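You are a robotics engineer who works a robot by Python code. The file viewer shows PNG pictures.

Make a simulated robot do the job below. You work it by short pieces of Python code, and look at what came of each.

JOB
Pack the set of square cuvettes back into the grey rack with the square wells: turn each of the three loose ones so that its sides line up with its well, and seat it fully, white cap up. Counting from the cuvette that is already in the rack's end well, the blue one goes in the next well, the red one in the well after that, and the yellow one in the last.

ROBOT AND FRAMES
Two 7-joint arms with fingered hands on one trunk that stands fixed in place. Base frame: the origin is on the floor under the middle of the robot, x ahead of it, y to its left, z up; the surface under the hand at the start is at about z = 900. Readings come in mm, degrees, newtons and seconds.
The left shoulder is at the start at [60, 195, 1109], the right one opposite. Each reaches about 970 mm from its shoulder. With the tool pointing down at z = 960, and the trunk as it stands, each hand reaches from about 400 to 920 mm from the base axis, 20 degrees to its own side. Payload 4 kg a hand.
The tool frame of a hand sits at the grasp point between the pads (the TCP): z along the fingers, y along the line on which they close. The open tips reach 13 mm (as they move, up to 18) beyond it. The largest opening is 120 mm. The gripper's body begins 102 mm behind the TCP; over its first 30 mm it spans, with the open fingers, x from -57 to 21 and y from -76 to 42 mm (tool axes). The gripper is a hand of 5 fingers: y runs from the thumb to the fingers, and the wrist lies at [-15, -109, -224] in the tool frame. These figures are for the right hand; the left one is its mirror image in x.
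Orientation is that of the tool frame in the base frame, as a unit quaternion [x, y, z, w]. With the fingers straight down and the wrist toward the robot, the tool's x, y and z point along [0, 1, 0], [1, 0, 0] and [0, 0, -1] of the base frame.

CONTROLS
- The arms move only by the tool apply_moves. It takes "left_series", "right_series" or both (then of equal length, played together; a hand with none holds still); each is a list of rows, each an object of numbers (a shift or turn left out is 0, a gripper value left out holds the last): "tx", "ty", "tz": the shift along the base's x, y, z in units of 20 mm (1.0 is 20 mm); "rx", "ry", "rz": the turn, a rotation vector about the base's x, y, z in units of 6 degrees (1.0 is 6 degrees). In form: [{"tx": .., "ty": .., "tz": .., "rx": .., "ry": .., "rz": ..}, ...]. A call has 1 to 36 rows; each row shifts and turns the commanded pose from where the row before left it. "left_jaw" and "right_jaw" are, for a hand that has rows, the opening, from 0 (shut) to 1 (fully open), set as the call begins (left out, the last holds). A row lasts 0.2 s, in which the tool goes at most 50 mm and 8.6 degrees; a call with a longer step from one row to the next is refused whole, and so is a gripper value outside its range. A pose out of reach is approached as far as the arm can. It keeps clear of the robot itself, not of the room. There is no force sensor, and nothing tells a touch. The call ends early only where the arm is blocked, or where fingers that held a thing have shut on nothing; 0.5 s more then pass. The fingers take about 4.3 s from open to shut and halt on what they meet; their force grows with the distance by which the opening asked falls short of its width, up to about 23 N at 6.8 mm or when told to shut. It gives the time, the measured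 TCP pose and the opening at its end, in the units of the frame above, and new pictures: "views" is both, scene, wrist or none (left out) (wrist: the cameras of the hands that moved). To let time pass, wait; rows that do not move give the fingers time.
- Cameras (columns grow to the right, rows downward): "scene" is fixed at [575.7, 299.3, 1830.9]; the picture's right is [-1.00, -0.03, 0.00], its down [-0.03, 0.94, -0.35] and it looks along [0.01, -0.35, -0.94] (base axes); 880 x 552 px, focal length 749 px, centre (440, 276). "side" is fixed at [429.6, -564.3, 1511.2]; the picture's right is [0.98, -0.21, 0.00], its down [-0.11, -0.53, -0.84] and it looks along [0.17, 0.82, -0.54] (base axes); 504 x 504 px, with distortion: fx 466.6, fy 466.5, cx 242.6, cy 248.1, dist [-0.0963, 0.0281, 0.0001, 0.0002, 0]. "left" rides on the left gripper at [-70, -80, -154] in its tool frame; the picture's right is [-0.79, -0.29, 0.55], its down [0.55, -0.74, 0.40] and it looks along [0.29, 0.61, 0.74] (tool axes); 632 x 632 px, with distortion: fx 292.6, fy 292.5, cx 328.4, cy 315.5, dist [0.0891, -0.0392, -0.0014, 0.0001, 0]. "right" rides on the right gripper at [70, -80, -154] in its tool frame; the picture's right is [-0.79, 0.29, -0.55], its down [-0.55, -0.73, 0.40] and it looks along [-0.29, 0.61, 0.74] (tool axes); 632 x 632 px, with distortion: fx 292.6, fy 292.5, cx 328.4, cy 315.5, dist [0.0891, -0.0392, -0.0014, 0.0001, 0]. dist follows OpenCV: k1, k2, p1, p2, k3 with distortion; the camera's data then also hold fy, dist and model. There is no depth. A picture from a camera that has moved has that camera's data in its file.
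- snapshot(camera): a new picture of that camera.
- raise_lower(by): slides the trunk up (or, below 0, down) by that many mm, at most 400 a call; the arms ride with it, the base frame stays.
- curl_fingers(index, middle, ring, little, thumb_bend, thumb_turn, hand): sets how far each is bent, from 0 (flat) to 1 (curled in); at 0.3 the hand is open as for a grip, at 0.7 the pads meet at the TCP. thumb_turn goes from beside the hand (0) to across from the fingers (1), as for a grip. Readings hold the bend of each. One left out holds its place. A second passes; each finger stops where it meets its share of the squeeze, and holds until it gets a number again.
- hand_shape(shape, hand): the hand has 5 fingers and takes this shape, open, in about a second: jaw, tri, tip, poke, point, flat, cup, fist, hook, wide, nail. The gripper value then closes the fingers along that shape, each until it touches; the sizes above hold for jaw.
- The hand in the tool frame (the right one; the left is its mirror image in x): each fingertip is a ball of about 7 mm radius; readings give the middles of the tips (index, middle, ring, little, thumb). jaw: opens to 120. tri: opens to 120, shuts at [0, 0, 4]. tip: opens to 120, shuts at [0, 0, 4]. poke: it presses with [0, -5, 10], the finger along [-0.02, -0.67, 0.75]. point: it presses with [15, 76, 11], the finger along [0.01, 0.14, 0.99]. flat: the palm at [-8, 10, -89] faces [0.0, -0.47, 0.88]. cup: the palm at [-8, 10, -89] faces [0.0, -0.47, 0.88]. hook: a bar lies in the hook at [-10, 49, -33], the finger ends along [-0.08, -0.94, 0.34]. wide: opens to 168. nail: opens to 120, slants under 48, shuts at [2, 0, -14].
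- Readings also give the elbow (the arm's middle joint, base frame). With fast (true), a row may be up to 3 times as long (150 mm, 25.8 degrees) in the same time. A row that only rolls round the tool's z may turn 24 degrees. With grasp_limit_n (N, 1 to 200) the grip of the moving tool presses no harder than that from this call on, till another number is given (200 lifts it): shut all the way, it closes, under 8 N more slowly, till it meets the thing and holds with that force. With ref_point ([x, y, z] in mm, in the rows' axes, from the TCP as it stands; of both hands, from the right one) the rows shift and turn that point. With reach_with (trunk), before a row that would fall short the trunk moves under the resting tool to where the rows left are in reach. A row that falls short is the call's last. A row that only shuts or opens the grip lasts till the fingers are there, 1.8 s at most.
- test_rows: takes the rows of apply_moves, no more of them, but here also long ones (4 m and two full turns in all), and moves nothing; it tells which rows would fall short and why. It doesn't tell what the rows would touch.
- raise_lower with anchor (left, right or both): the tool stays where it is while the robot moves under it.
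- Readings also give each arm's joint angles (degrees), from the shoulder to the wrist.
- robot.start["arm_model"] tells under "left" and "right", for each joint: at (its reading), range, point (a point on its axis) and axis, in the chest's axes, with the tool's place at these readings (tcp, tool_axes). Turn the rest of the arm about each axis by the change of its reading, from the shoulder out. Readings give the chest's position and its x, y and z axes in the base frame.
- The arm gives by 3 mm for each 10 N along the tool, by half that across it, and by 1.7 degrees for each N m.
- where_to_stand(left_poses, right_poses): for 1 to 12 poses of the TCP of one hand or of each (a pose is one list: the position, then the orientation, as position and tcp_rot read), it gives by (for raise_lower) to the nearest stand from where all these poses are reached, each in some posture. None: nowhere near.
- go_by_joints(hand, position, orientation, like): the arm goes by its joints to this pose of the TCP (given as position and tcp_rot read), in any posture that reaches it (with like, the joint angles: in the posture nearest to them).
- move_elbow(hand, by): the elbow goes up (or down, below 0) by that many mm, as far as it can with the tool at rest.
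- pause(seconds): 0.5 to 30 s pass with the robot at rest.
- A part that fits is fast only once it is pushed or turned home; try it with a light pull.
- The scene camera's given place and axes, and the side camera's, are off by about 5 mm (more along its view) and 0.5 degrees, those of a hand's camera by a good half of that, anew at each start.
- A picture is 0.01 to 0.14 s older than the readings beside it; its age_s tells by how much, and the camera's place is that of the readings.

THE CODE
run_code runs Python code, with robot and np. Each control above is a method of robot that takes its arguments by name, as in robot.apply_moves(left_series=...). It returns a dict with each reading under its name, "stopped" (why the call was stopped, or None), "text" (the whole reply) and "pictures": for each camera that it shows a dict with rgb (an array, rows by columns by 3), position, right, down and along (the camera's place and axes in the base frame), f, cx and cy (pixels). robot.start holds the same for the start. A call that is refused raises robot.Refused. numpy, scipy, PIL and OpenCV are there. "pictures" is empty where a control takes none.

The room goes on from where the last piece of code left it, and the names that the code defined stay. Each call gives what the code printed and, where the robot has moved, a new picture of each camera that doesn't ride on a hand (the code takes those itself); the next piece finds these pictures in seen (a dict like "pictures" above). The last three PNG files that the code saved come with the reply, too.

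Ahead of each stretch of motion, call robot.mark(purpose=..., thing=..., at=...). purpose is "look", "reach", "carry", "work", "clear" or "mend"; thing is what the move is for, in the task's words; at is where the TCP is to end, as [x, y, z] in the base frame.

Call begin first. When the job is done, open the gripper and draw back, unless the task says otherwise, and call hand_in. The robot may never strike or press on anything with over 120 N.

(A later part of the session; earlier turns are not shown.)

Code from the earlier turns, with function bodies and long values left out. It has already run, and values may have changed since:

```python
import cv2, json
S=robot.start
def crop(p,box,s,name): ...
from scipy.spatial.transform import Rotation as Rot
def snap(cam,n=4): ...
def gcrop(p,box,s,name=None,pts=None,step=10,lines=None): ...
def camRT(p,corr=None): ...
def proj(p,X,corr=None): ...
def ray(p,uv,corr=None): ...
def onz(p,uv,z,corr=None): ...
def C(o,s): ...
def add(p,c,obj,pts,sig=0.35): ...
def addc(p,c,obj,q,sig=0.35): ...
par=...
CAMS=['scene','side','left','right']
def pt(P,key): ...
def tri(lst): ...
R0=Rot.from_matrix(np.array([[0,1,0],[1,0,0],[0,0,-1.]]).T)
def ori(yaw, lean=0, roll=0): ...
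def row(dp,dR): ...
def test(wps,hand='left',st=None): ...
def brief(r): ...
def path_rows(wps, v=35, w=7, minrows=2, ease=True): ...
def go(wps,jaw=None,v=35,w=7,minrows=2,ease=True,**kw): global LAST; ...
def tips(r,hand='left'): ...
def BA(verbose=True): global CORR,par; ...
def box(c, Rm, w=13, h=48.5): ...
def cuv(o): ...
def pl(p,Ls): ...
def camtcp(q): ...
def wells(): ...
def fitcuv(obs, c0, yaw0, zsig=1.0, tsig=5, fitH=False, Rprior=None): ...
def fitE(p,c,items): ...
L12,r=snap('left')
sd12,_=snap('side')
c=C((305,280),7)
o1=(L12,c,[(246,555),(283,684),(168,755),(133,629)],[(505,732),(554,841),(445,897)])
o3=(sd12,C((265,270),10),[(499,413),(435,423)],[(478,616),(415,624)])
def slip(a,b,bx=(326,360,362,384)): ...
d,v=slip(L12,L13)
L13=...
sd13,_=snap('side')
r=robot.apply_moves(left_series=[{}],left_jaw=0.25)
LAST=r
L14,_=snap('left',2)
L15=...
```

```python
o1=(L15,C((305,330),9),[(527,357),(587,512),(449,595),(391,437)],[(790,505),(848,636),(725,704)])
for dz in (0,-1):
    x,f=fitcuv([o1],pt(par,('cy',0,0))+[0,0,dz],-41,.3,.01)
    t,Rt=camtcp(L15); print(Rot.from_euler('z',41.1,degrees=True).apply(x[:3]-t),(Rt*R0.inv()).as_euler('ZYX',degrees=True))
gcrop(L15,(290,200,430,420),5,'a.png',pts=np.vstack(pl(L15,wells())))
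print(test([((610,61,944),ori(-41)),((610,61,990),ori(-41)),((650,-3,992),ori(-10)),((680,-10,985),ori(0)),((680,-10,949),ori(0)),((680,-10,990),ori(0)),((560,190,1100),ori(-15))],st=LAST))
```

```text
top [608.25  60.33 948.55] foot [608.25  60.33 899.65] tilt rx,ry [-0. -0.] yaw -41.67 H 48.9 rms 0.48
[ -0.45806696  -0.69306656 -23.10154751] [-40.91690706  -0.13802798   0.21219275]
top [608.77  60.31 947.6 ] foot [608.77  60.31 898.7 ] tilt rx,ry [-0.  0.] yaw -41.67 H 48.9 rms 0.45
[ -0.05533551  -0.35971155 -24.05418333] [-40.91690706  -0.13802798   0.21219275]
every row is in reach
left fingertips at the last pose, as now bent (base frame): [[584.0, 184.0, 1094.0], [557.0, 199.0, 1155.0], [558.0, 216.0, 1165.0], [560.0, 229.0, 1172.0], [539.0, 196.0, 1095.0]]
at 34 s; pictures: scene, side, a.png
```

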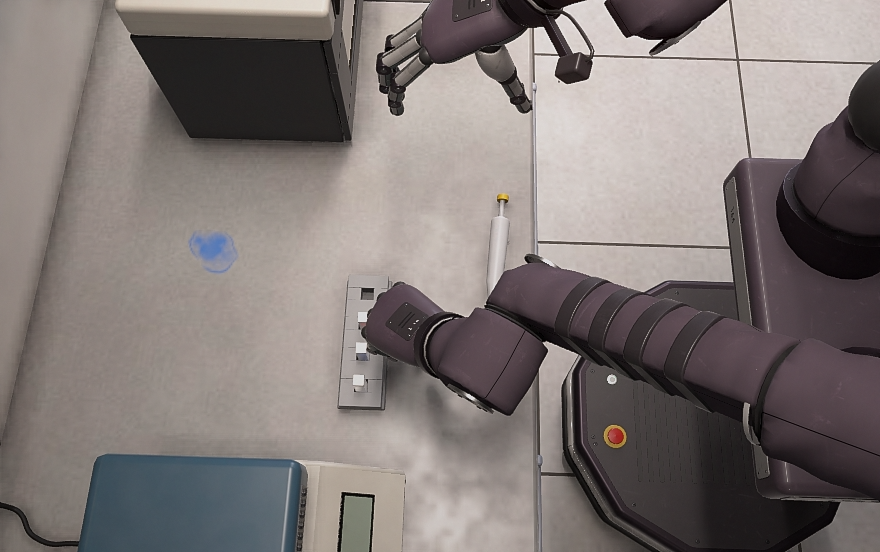

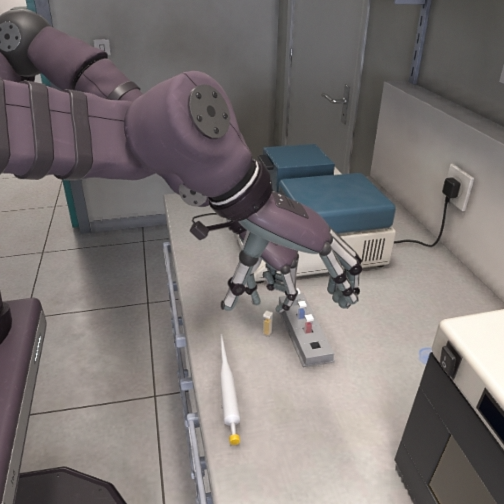

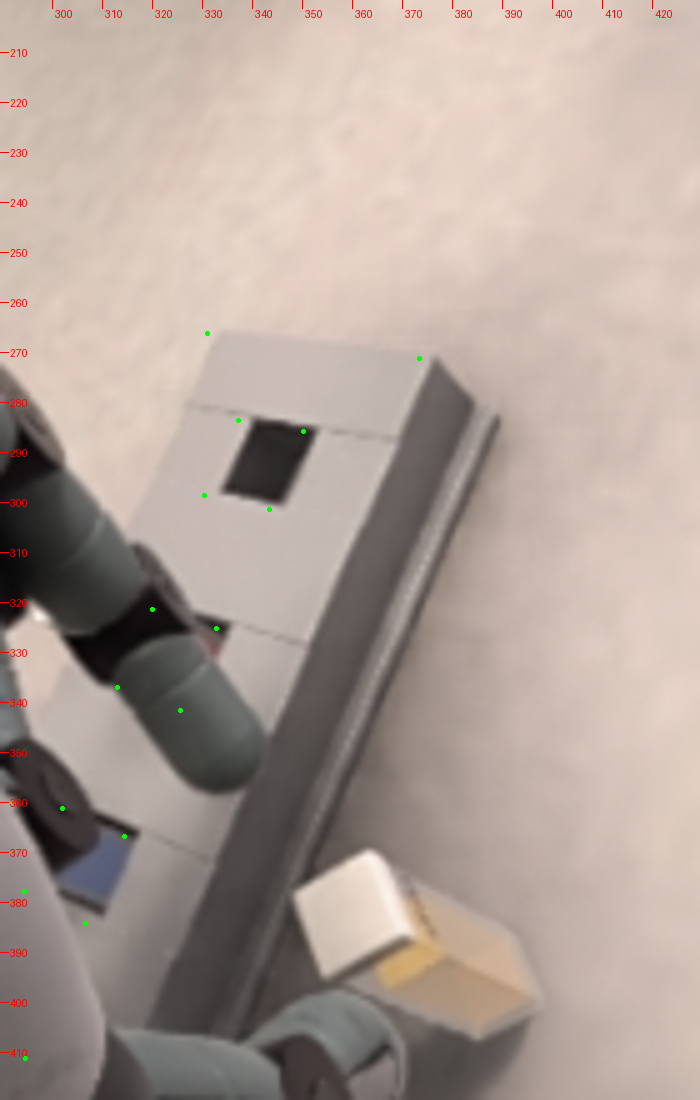

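```python
r16=go([((611.5,60.4,943.5),ori(-41.4,0))],v=10)
L16,_=snap('left'); sd16,_=snap('side')
gcrop(L16,(305,340,405,440),10,'a.png')
gcrop(sd16,(235,260,345,370),8,'c.png',pts=proj(sd16,tips(r16)[[0,4]],CORR['side']))
print(camtcp(L16)[0])
```

```text
t 35.8 stopped None pos [611.1, 62.5, 945.8] ypr [-41.07  -0.2    0.16] open 31.1 tips [[0.3, 23.0, 3.7], [8.4, -7.0, -55.4], [23.7, -10.5, -65.8], [36.3, -10.7, -73.2], [0.6, -22.9, 3.9]] bend [0.59, 0.93, 0.95, 0.96, 0.59, 1.0] chest [2.3, -0.8, 1108.7]
clock: 35.8
left_position: [611.1, 62.5, 945.8]
left_tcp_rot: [0.91, 0.414, 0.002, 0.001]
left_opening: 31.1
left_shape: tip
left_bend: [0.59, 0.93, 0.95, 0.96, 0.59, 1.0]
left_fingertips: [[0.3, 23.0, 3.7], [8.4, -7.0, -55.4], [23.7, -10.5, -65.8], [36.3, -10.7, -73.2], [0.6, -22.9, 3.9]]
left_joint angles: [-12.9, 30.8, 3.3, 111.0, -17.6, 10.8, -14.3]
left_elbow: [266.5, 246.8, 1391.4]
right_position: [567.9, -145.0, 1160.1]
right_tcp_rot: [0.706, 0.708, -0.001, 0.0]
right_opening: 119.6
right_shape: jaw
right_bend: [0.3, 0.3, 0.3, 0.3, 0.3, 0.97]
right_fingertips: [[6.5, 66.9, 4.8], [-10.9, 67.2, 5.2], [-27.9, 67.8, -0.3], [-42.7, 68.9, -18.2], [0.2, -67.0, 2.2]]
right_joint angles: [-20.7, 4.5, 3.1, 115.2, -48.9, 41.0, 49.5]
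right_elbow: [120.3, -289.1, 1444.1]
left joints allow a turn about the tool's z of: [180.0, -110.0]
trunk travel left (down, up): [-531.0, 59.0]
chest position: [2.3, -0.8, 1108.7]
chest axes: [[1.0, 0.0, -0.0019], [0.0, 1.0, 0.0002], [0.0019, -0.0002, 1.0]]
[611.32694064  61.84004752 944.20525594]
at 36 s; pictures: scene, side, a.png, c.png
```

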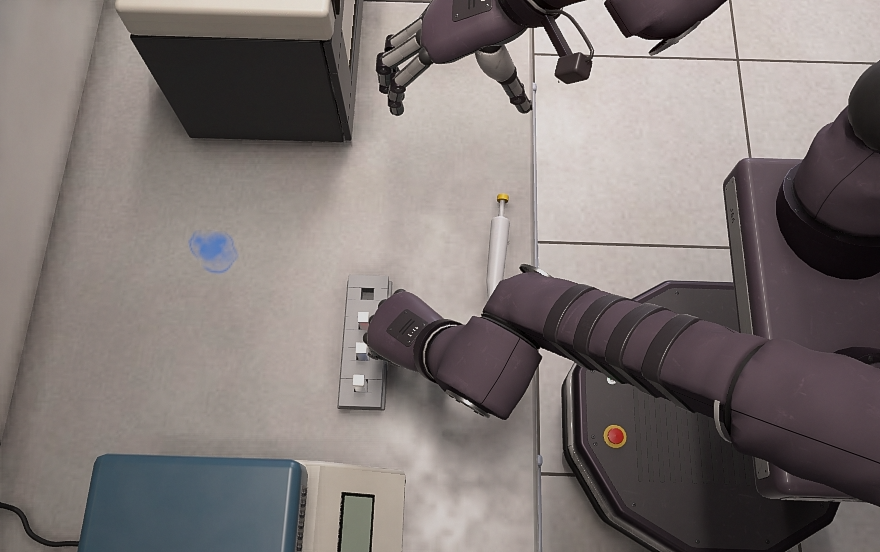

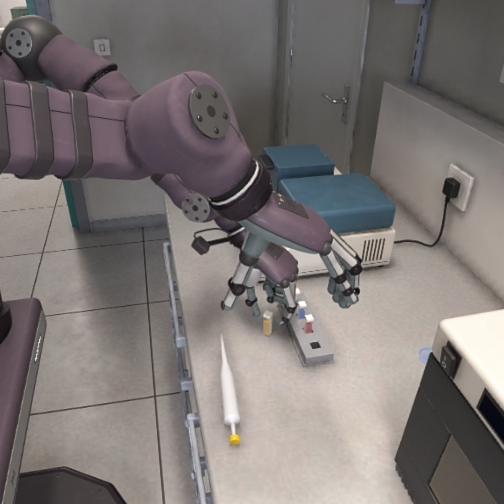

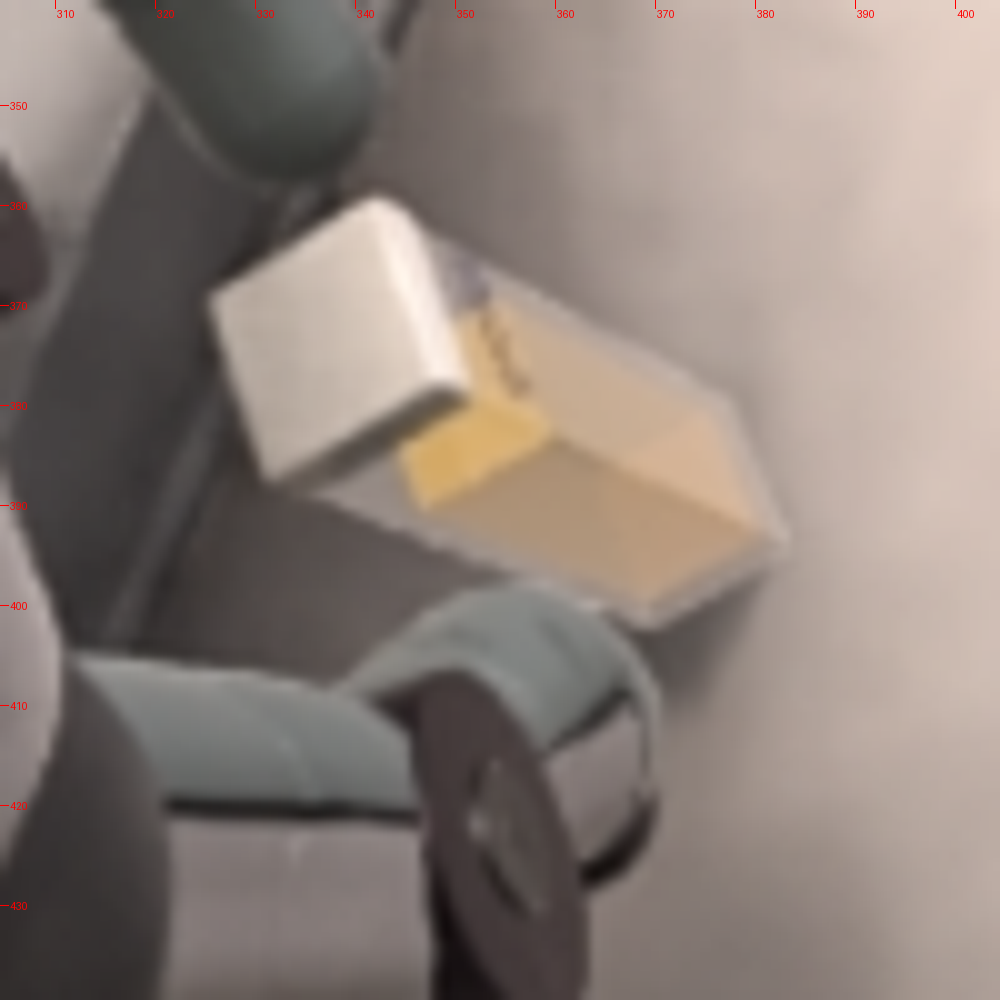

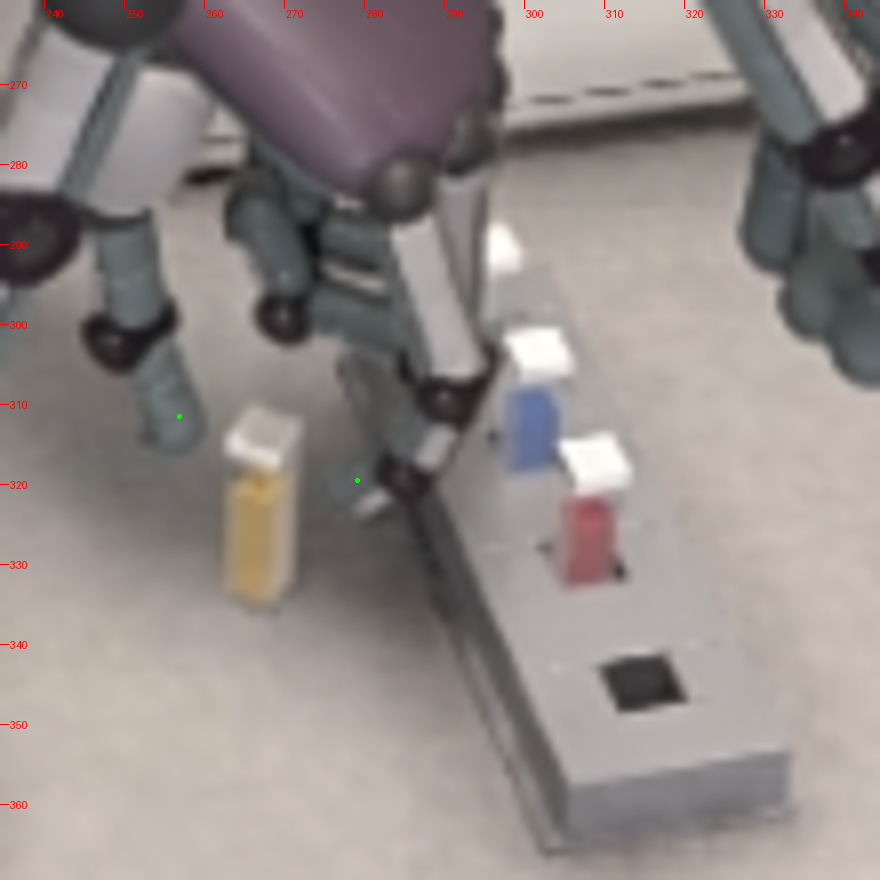

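```python
r17=robot.apply_moves(left_series=[{}],left_jaw=0,grasp_limit_n=7); LAST=r17; brief(r17)
L17,_=snap('left'); gcrop(L17,(305,340,405,440),10,'a.png')
def fk(q,hand='left'):
    m=S['arm_model'][hand]; R=Rot.identity(); t=np.zeros(3); out=[]
    for a0,a,p,ax in zip(m['at'],q,m['point'],m['axis']):
        p=np.array(p);ax=np.array(ax); out.append((R.apply(p)+t+[1,0,1108.5],R.apply(ax)))
        Q=Rot.from_rotvec(ax*np.radians(a-a0)); t=t+R.apply(p-Q.apply(p)); R=R*Q
    return out,R.apply(m['tcp'])+t+[1,0,1108.5]
rc=np.array([488,-75,1314.])
for q,dy in (([-58.3,56.0,-47.2,101.7,-4.3,3.7,33.8],-40),([-50.6,50.5,-42.0,99.8,-9.3,10.5,31.8],-80)):
    o,t=fk(q); print(t.round(0),[(a.round(0),b.round(2)) for a,b in o[3:6]])
    for dz in (0,23,40):
        p,ax=o[4]; d=rc-(p+[0,dy,dz]); print(dz,(d-ax*(d@ax)).round(0),np.linalg.norm(d-ax*(d@ax)).round(0))
```

```text
t 37.7 stopped None pos [611.0, 62.5, 945.7] ypr [-41.07  -0.2    0.16] open 8.2 tips [[-0.3, 9.7, 5.2], [8.2, -6.4, -63.7], [24.0, -8.6, -73.2], [36.2, -9.3, -79.2], [-0.1, -13.7, 4.0]] bend [0.68, 0.97, 0.99, 1.0, 0.66, 1.0] chest [2.2, -0.8, 1108.7]
[678.  31. 950.] [(array([ 244.,   23., 1358.]), array([0.36, 0.87, 0.33])), (array([3.480e+02, 1.000e+00, 1.304e+03]), array([-0.72,  0.04,  0.69])), (array([ 547.,   46., 1162.]), array([0.41, 0.83, 0.38]))]
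0 [ 72. -32.  76.] 109.0
23 [ 60. -32.  64.] 94.0
40 [ 52. -31.  55.] 82.0
[679.  70. 952.] [(array([ 263.,   68., 1370.]), array([0.3 , 0.93, 0.21])), (array([ 368.,   46., 1319.]), array([-0.72,  0.08,  0.69])), (array([ 568.,   82., 1175.]), array([0.4 , 0.86, 0.32]))]
0 [ 52. -33.  59.] 86.0
23 [ 41. -32.  47.] 70.0
40 [ 33. -31.  38.] 59.0
at 38 s; pictures: scene, side, a.png
```

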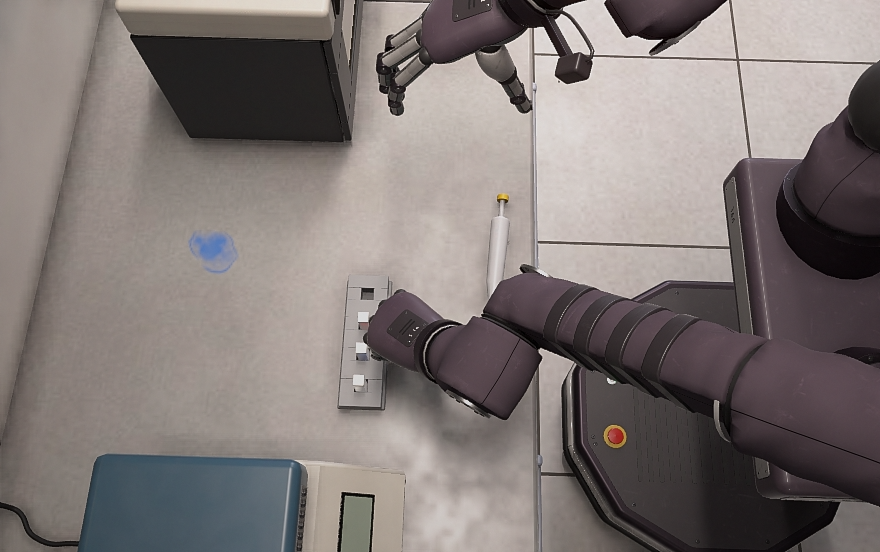

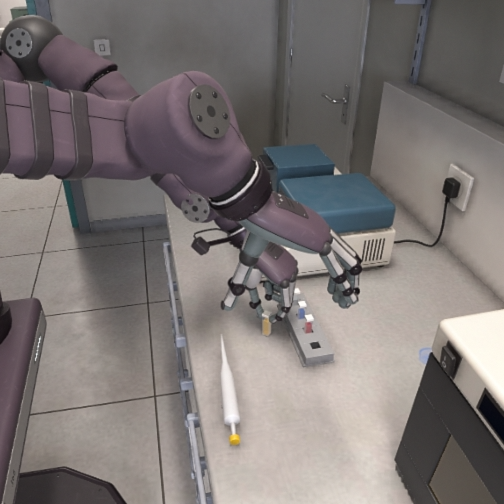

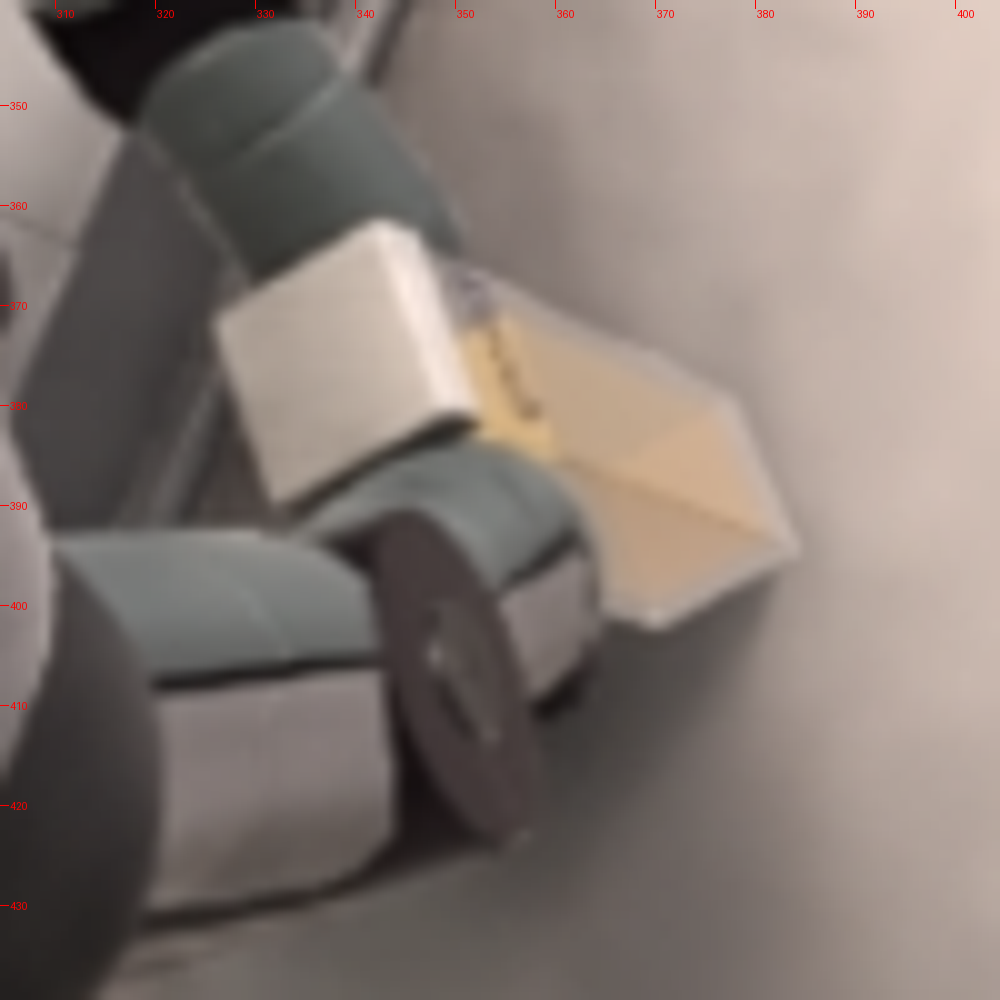

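```python
c=C((305,340),10)
fitcuv([(L16,c,[(373,195),(436,378),(270,487),(208,296)],[(735,398),(795,545),(650,630)])],pt(par,('cy',0,0)),-41,.3)
x,f=fitcuv([(L17,c,[(375,218),(443,403),(276,506),(213,319)],[(738,398),(803,550),(657,632)])],pt(par,('cy',0,0)),-41,.3)
t,Rt=camtcp(L17); print(Rot.from_euler('z',41.1,degrees=True).apply([x[:3]-t,f-t]))
robot.mark(purpose='carry',thing='yellow cuvette',at=[681,-9,949])
Q=ori(-0.3,-1.2)
wps=[((611.5,60.4,968),ori(-41.4)),((616,46,987),ori(-36)),((655,-4,988),ori(-9,-1)),((681.6,-9.3,982),Q),((681.6,-9.3,970),Q)]
rows=path_rows(wps,20,6); n=len(rows); m=max(4,n*2//3)
w=np.r_[np.sin(np.pi*(np.arange(m)+.5)/m),np.zeros(n-m)]; w/=w.sum()
rr=[row(np.array([0,-60,30.])*a,Rot.identity()) for a in w]
r18=go(wps,v=20,w=6,right_series=rr)
L18,_=snap('left'); sd18,_=snap('side')
gcrop(L18,(305,280,505,450),7,'a.png')
gcrop(sd18,(265,270,345,370),10,'c.png')
print(camtcp(L18)[0],r18['right_position'],r18['left_elbow'])
```

```text
top [610.11  62.51 948.51] foot [609.68  62.46 899.61] tilt rx,ry [-0.07  0.51] yaw -41.75 H 48.9 rms 0.77
top [608.93  63.62 948.46] foot [608.99  62.46 899.58] tilt rx,ry [-1.36 -0.07] yaw -41.89 H 48.9 rms 0.68
[[ -2.81988534  -0.127613     4.34720835]
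 [ -2.01278419  -0.96821427 -44.5388849 ]]
t 41.2 stopped None pos [680.3, -8.4, 970.7] ypr [-0.32  1.13 -0.  ] open 8.0 tips [[0.3, 10.0, 4.2], [8.1, -5.3, -69.8], [23.6, -7.0, -78.1], [38.3, -7.0, -84.0], [-2.2, -13.4, 4.2]] bend [0.68, 1.0, 1.0, 1.0, 0.66, 1.0] chest [0.9, -2.0, 1108.4]
[681.47484447  -9.5406349  969.9192939 ] [568.2, -206.1, 1190.4] [254.9, 43.8, 1365.1]
at 41 s; pictures: scene, side, a.png, c.png
```

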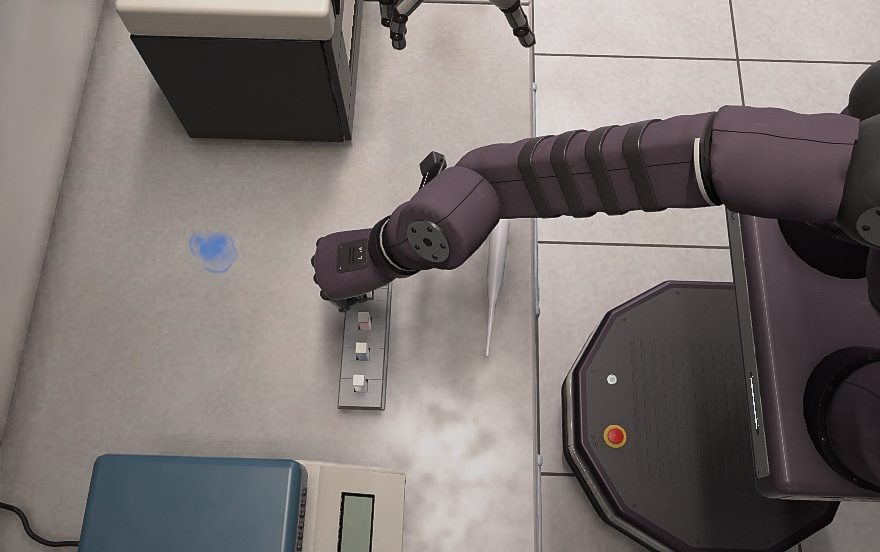

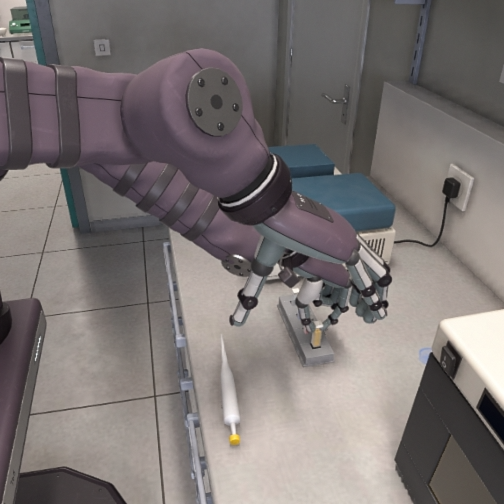

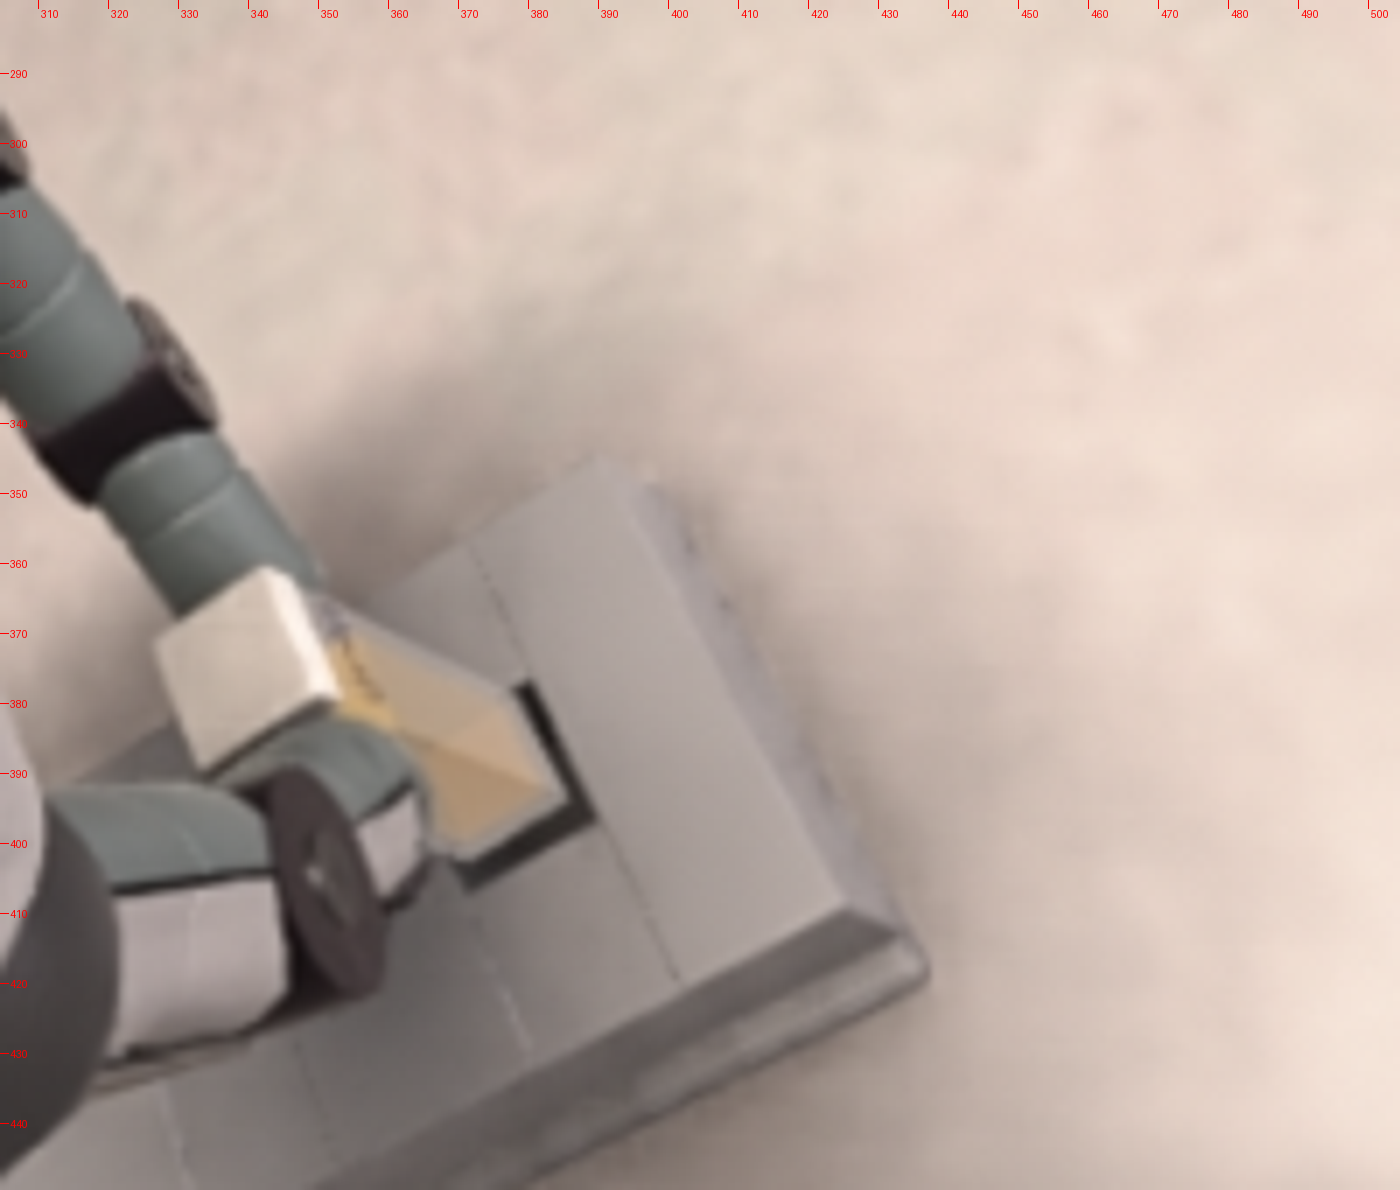

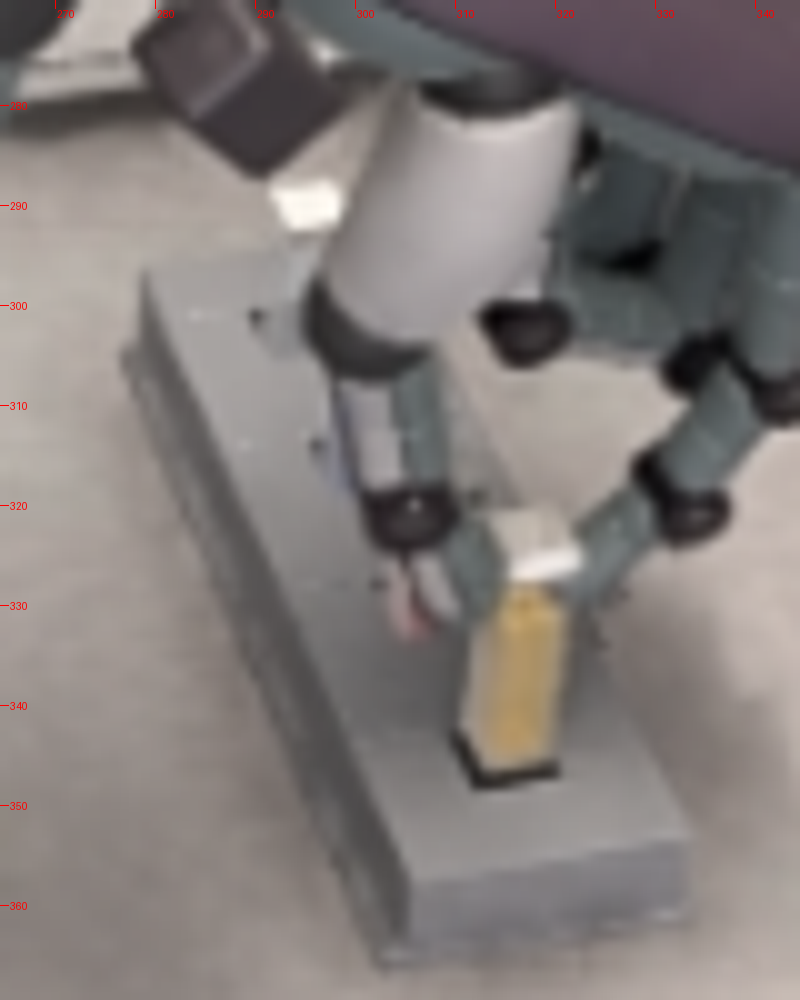

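```python
L18b,_=snap('left'); print(slip(L18,L18b))
c=C((305,280),7)
fitE(L18,c,[('W3',[(530,676),(599,820),(466,894),None]),('R',[(600,451),(847,904),None,None])])
o1=(L18,c,[(264,564),(317,692),(201,769),(152,641)],[(510,693),(568,800),(463,863)])
o3=(sd18,C((265,270),10),[(580,548),(514,562)],[(551,759),(483,771)])
fitcuv([o1],[679,-9,974.0],0,.5)
fitcuv([o1,o3],[679,-9,974.0],0,.7)
print(pt(par,('W3',0,0)))
```

```text
(array([0., 0.]), 0.9996248483657837)
E [-0.81  0.39  0.63 -0.03 -0.13  0.08] rms 0.72
top [679.67  -8.61 973.84] foot [679.19  -9.04 924.95] tilt rx,ry [-0.51  0.57] yaw 1.58 H 48.9 rms 0.48
top [679.53  -8.72 974.16] foot [679.07  -9.12 925.27] tilt rx,ry [-0.47  0.55] yaw 1.7 H 48.9 rms 0.53
[678.96516758  -9.10705525 922.5399997 ]
at 41 s; pictures: none, as the robot has not moved
```

```python
Q=ori(-1.7,-1.0)
r=go([((681.3,-9.4,962.5),Q)],v=3,minrows=3,ease=False)
L19,_=snap('left',2); d,v=slip(L18,L19,(330,362,364,384)); print(d,v)
if np.abs(d).max()<0.6 and v>0.95:
    r=go([((681.3,-9.4,948.9),Q)],v=6)
    L19,_=snap('left'); print(slip(L18,L19,(330,362,364,384)))
sd19,_=snap('side')
gcrop(L19,(305,280,505,450),6,'a.png')
gcrop(sd19,(265,270,345,370),10,'c.png',pts=np.vstack(pl(sd19,box(np.r_[pt(par,('W3',0,0))[:2],par['c0z']],Rot.identity())[:1])))
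print(camtcp(L19)[0])
```

```text
t 42.3 stopped None pos [679.8, -8.2, 963.2] ypr [-1.46  0.65  0.15] open 8.0 tips [[0.3, 10.0, 4.2], [8.1, -5.3, -69.8], [23.6, -7.0, -78.1], [38.3, -7.0, -84.0], [-2.2, -13.4, 4.2]] bend [0.68, 1.0, 1.0, 1.0, 0.66, 1.0] chest [0.9, -2.0, 1108.4]
[ 0.   -0.25] 0.9950396418571472
t 43.5 stopped None pos [680.7, -8.1, 949.7] ypr [-1.46  0.65  0.15] open 8.0 tips [[0.3, 10.0, 4.2], [8.1, -5.3, -69.8], [23.6, -7.0, -78.1], [38.3, -7.0, -84.0], [-0.7, -12.7, 4.3]] bend [0.68, 1.0, 1.0, 1.0, 0.66, 1.0] chest [1.0, -2.0, 1108.4]
(array([-0.25,  0.  ]), 0.9928853511810303)
[680.92620907  -9.19274522 949.70840014]
at 44 s; pictures: scene, side, a.png, c.png
```

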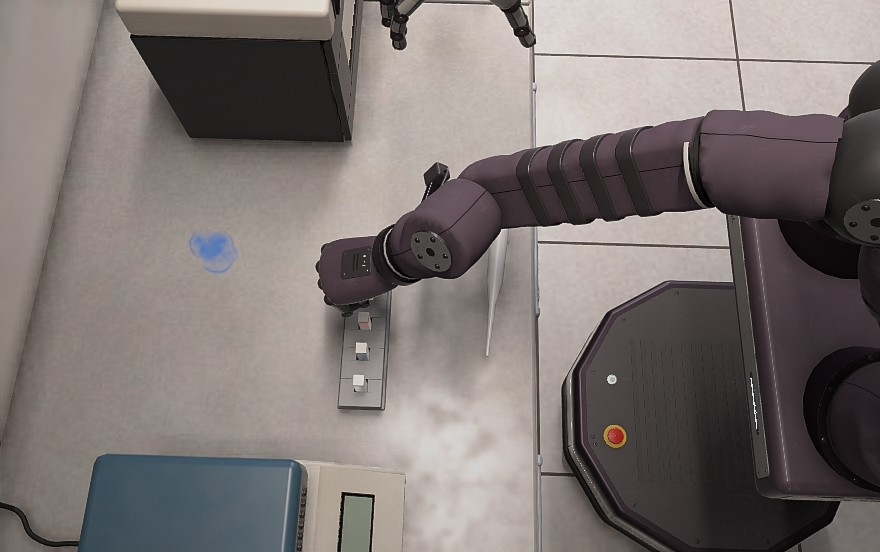

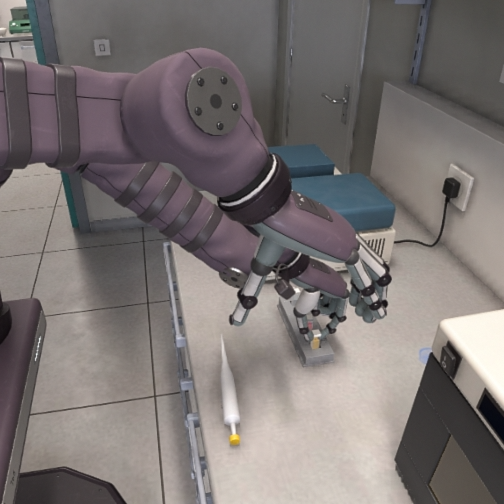

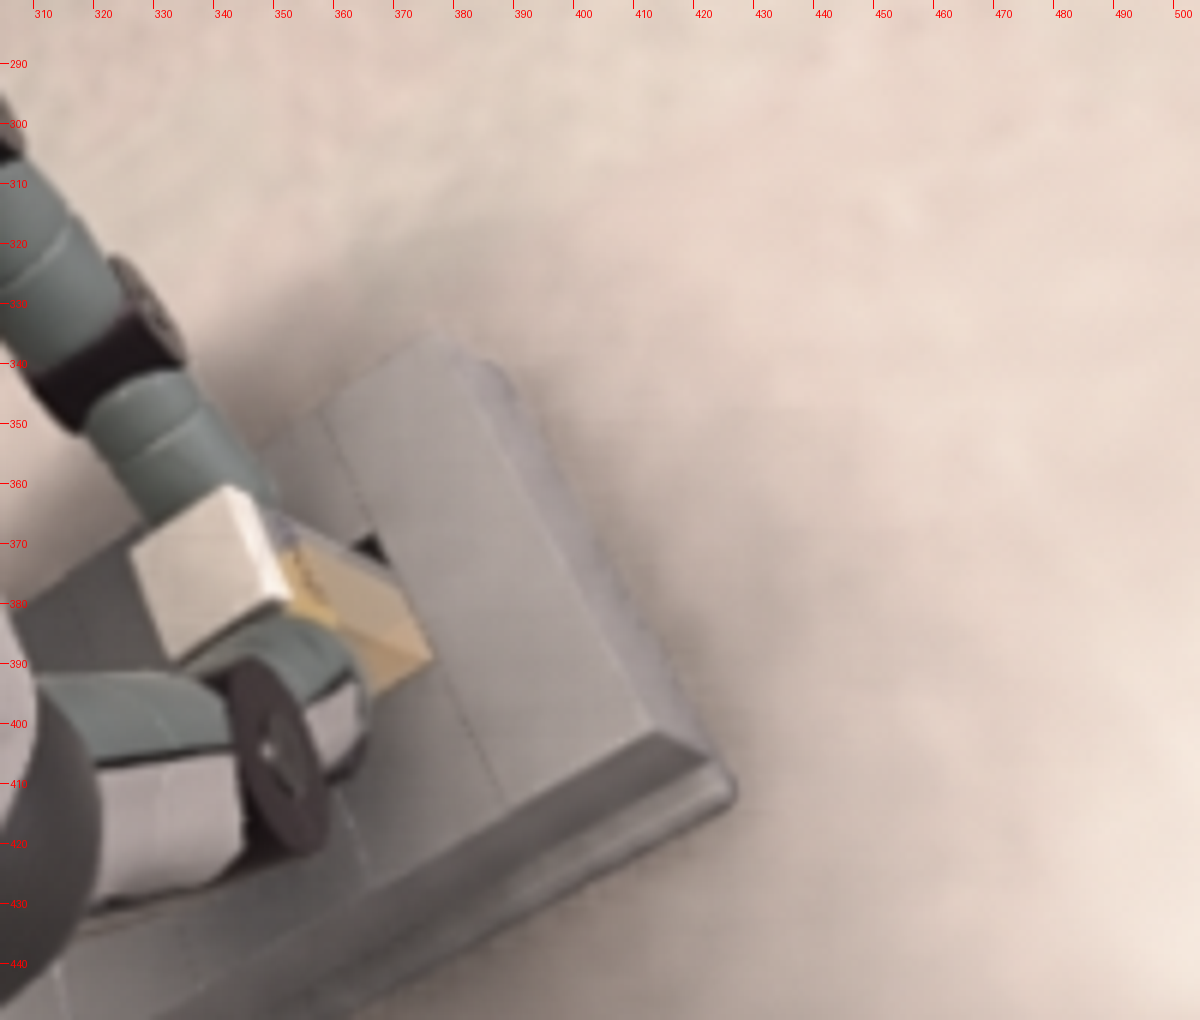

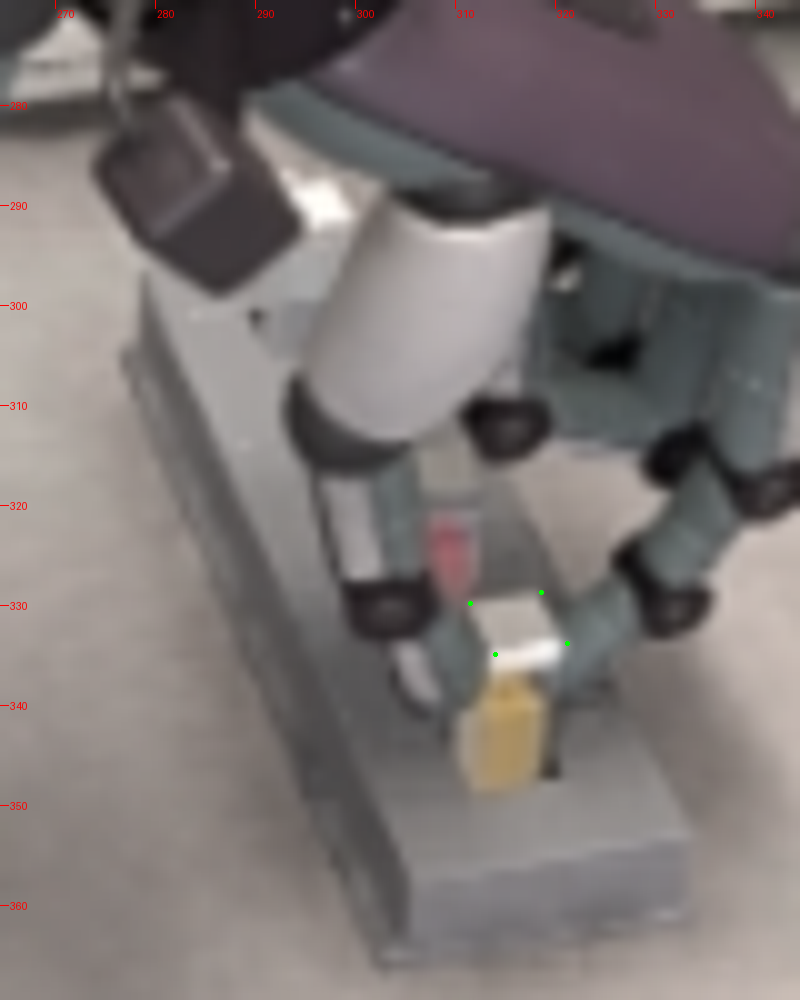

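```python
robot.mark(purpose='clear',thing='yellow cuvette',at=[520,170,1100])
r=robot.apply_moves(left_series=[{}],left_jaw=0.26); LAST=r; brief(r)
if r['left_opening']>27:
    r=go([((681.3,-9.4,980),Q),((668,0,1005),ori(-4)),((520,170,1100),ori(-20))],jaw=0.8,v=26,w=6)
F={c:snap(c)[0] for c in CAMS}
ideal=[box(np.r_[pt(par,(w,0,0))[:2],par['c0z']],Rot.identity())[0] for w in('W0','W1','W2','W3')]
gcrop(F['scene'],(330,268,440,415),8,'a.png',pts=np.vstack(pl(F['scene'],ideal+wells()[4:])))
gcrop(F['side'],(265,270,345,370),10,'b.png',pts=np.vstack(pl(F['side'],ideal)))
u=proj(F['left'],[679,51,935],CORR['left'])[0].astype(int)
gcrop(F['left'],(u[0]-90,u[1]-90,u[0]+90,u[1]+90),6,'c.png',pts=np.vstack(pl(F['left'],ideal)))
```

```text
t 45.0 stopped None pos [680.6, -8.1, 949.4] ypr [-1.46  0.65  0.15] open 32.2 tips [[0.0, 22.6, 4.2], [8.6, -8.1, -56.2], [23.9, -9.9, -66.0], [36.7, -9.3, -73.9], [-0.1, -23.9, 4.4]] bend [0.6, 0.93, 0.95, 0.96, 0.6, 1.0] chest [0.9, -2.0, 1108.4]
t 49.1 stopped None pos [519.1, 172.2, 1100.1] ypr [-19.79   0.     0.  ] open 95.8 tips [[0.1, 55.8, 4.1], [7.7, -6.9, -56.5], [23.9, -9.9, -66.0], [36.7, -9.3, -73.9], [-0.1, -56.0, 4.0]] bend [0.38, 0.93, 0.95, 0.96, 0.37, 0.98] chest [2.3, -0.9, 1108.0]
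at 49 s; pictures: scene, side, a.png, b.png, c.png
```

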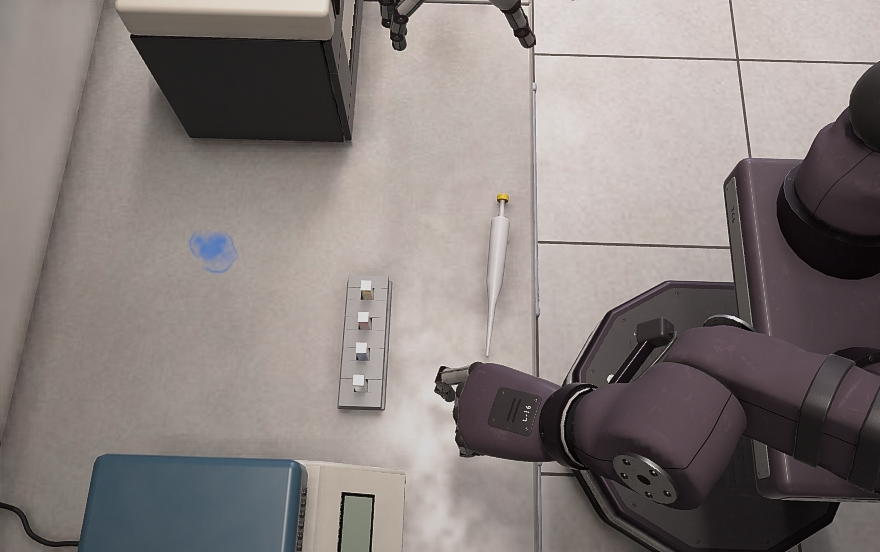

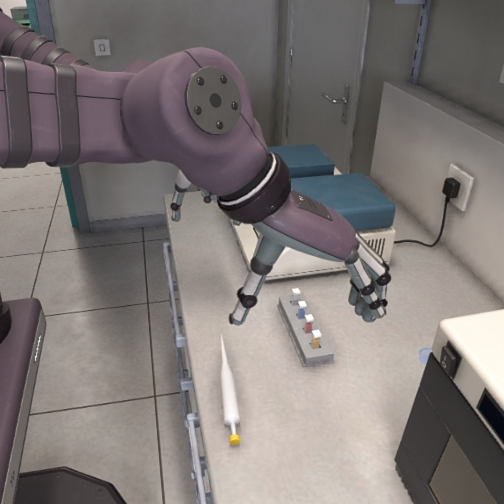

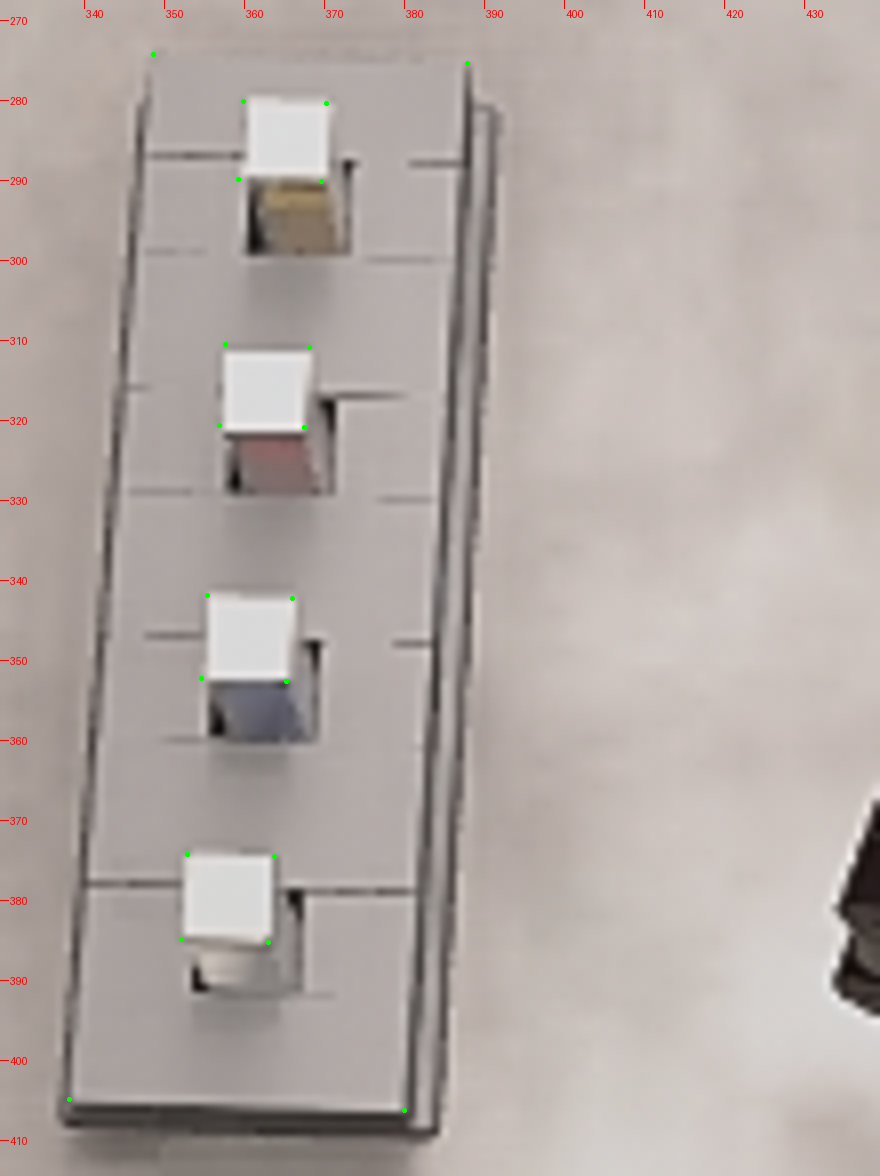

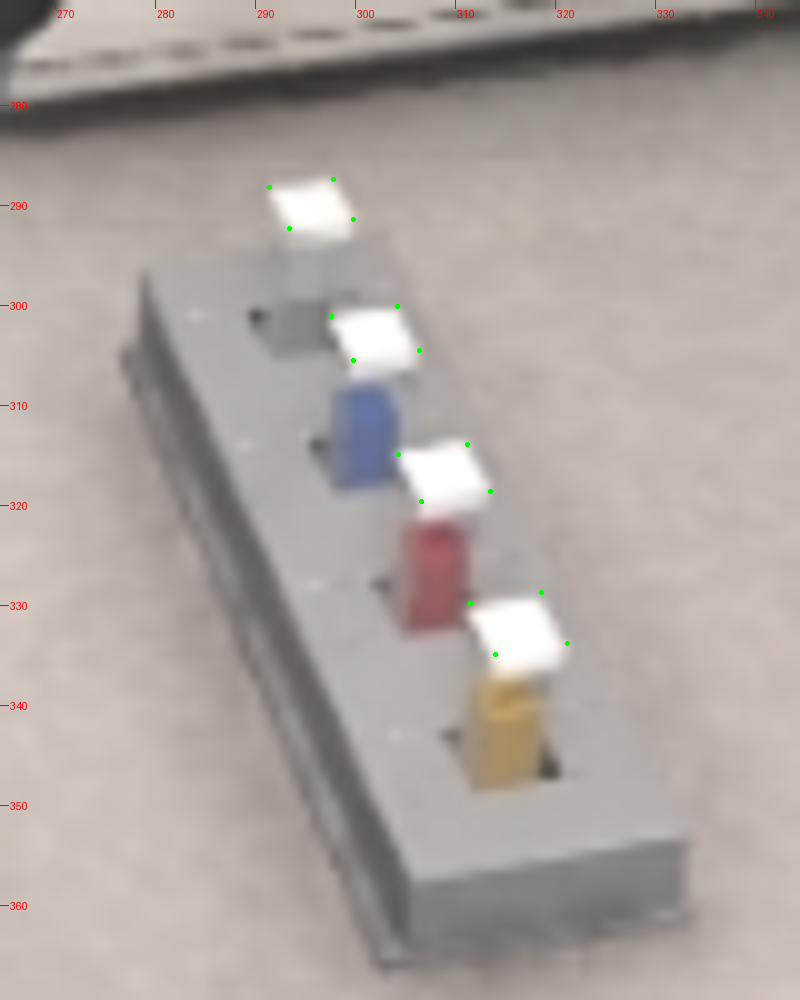

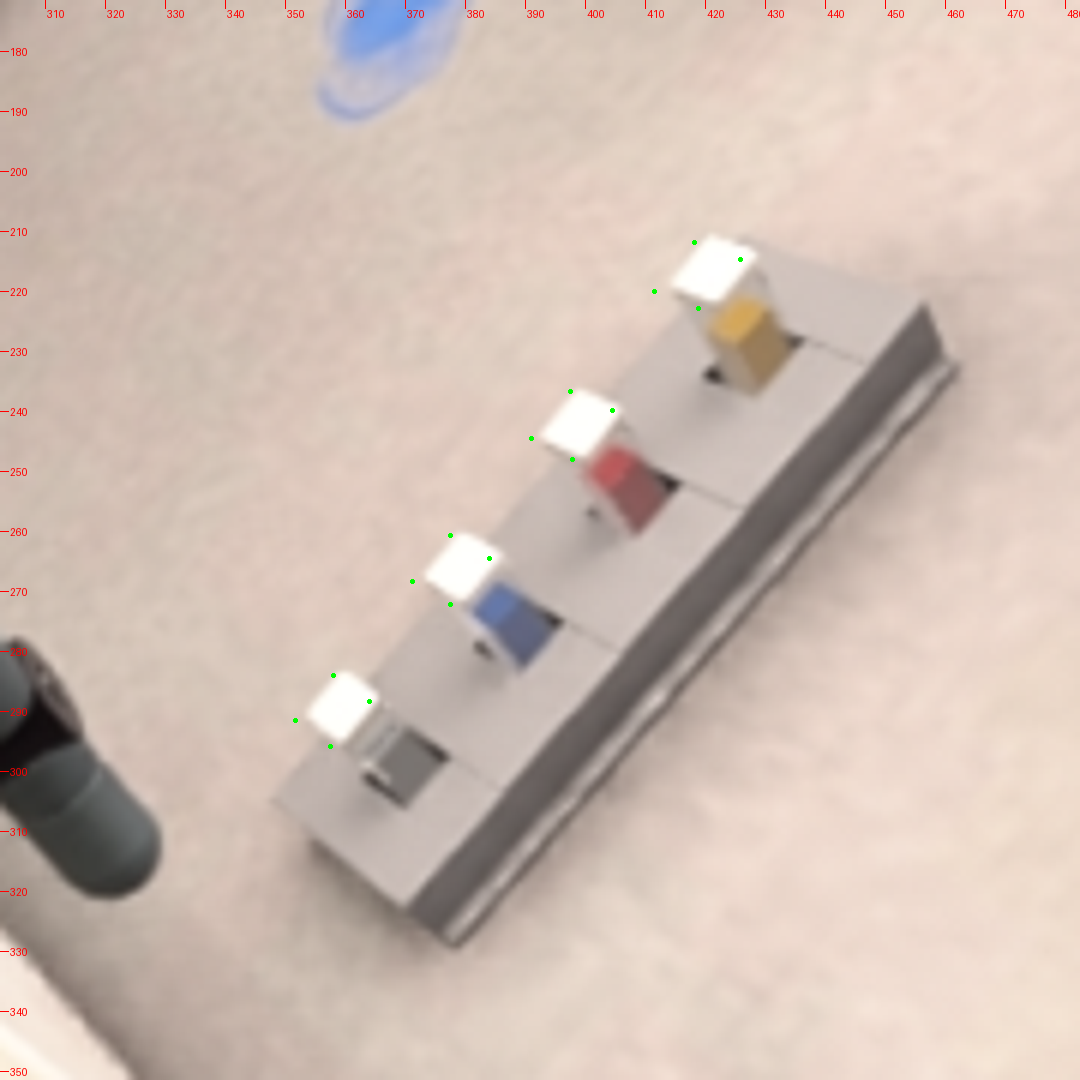

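Request:
hand_in()

```text
Handed in.
```

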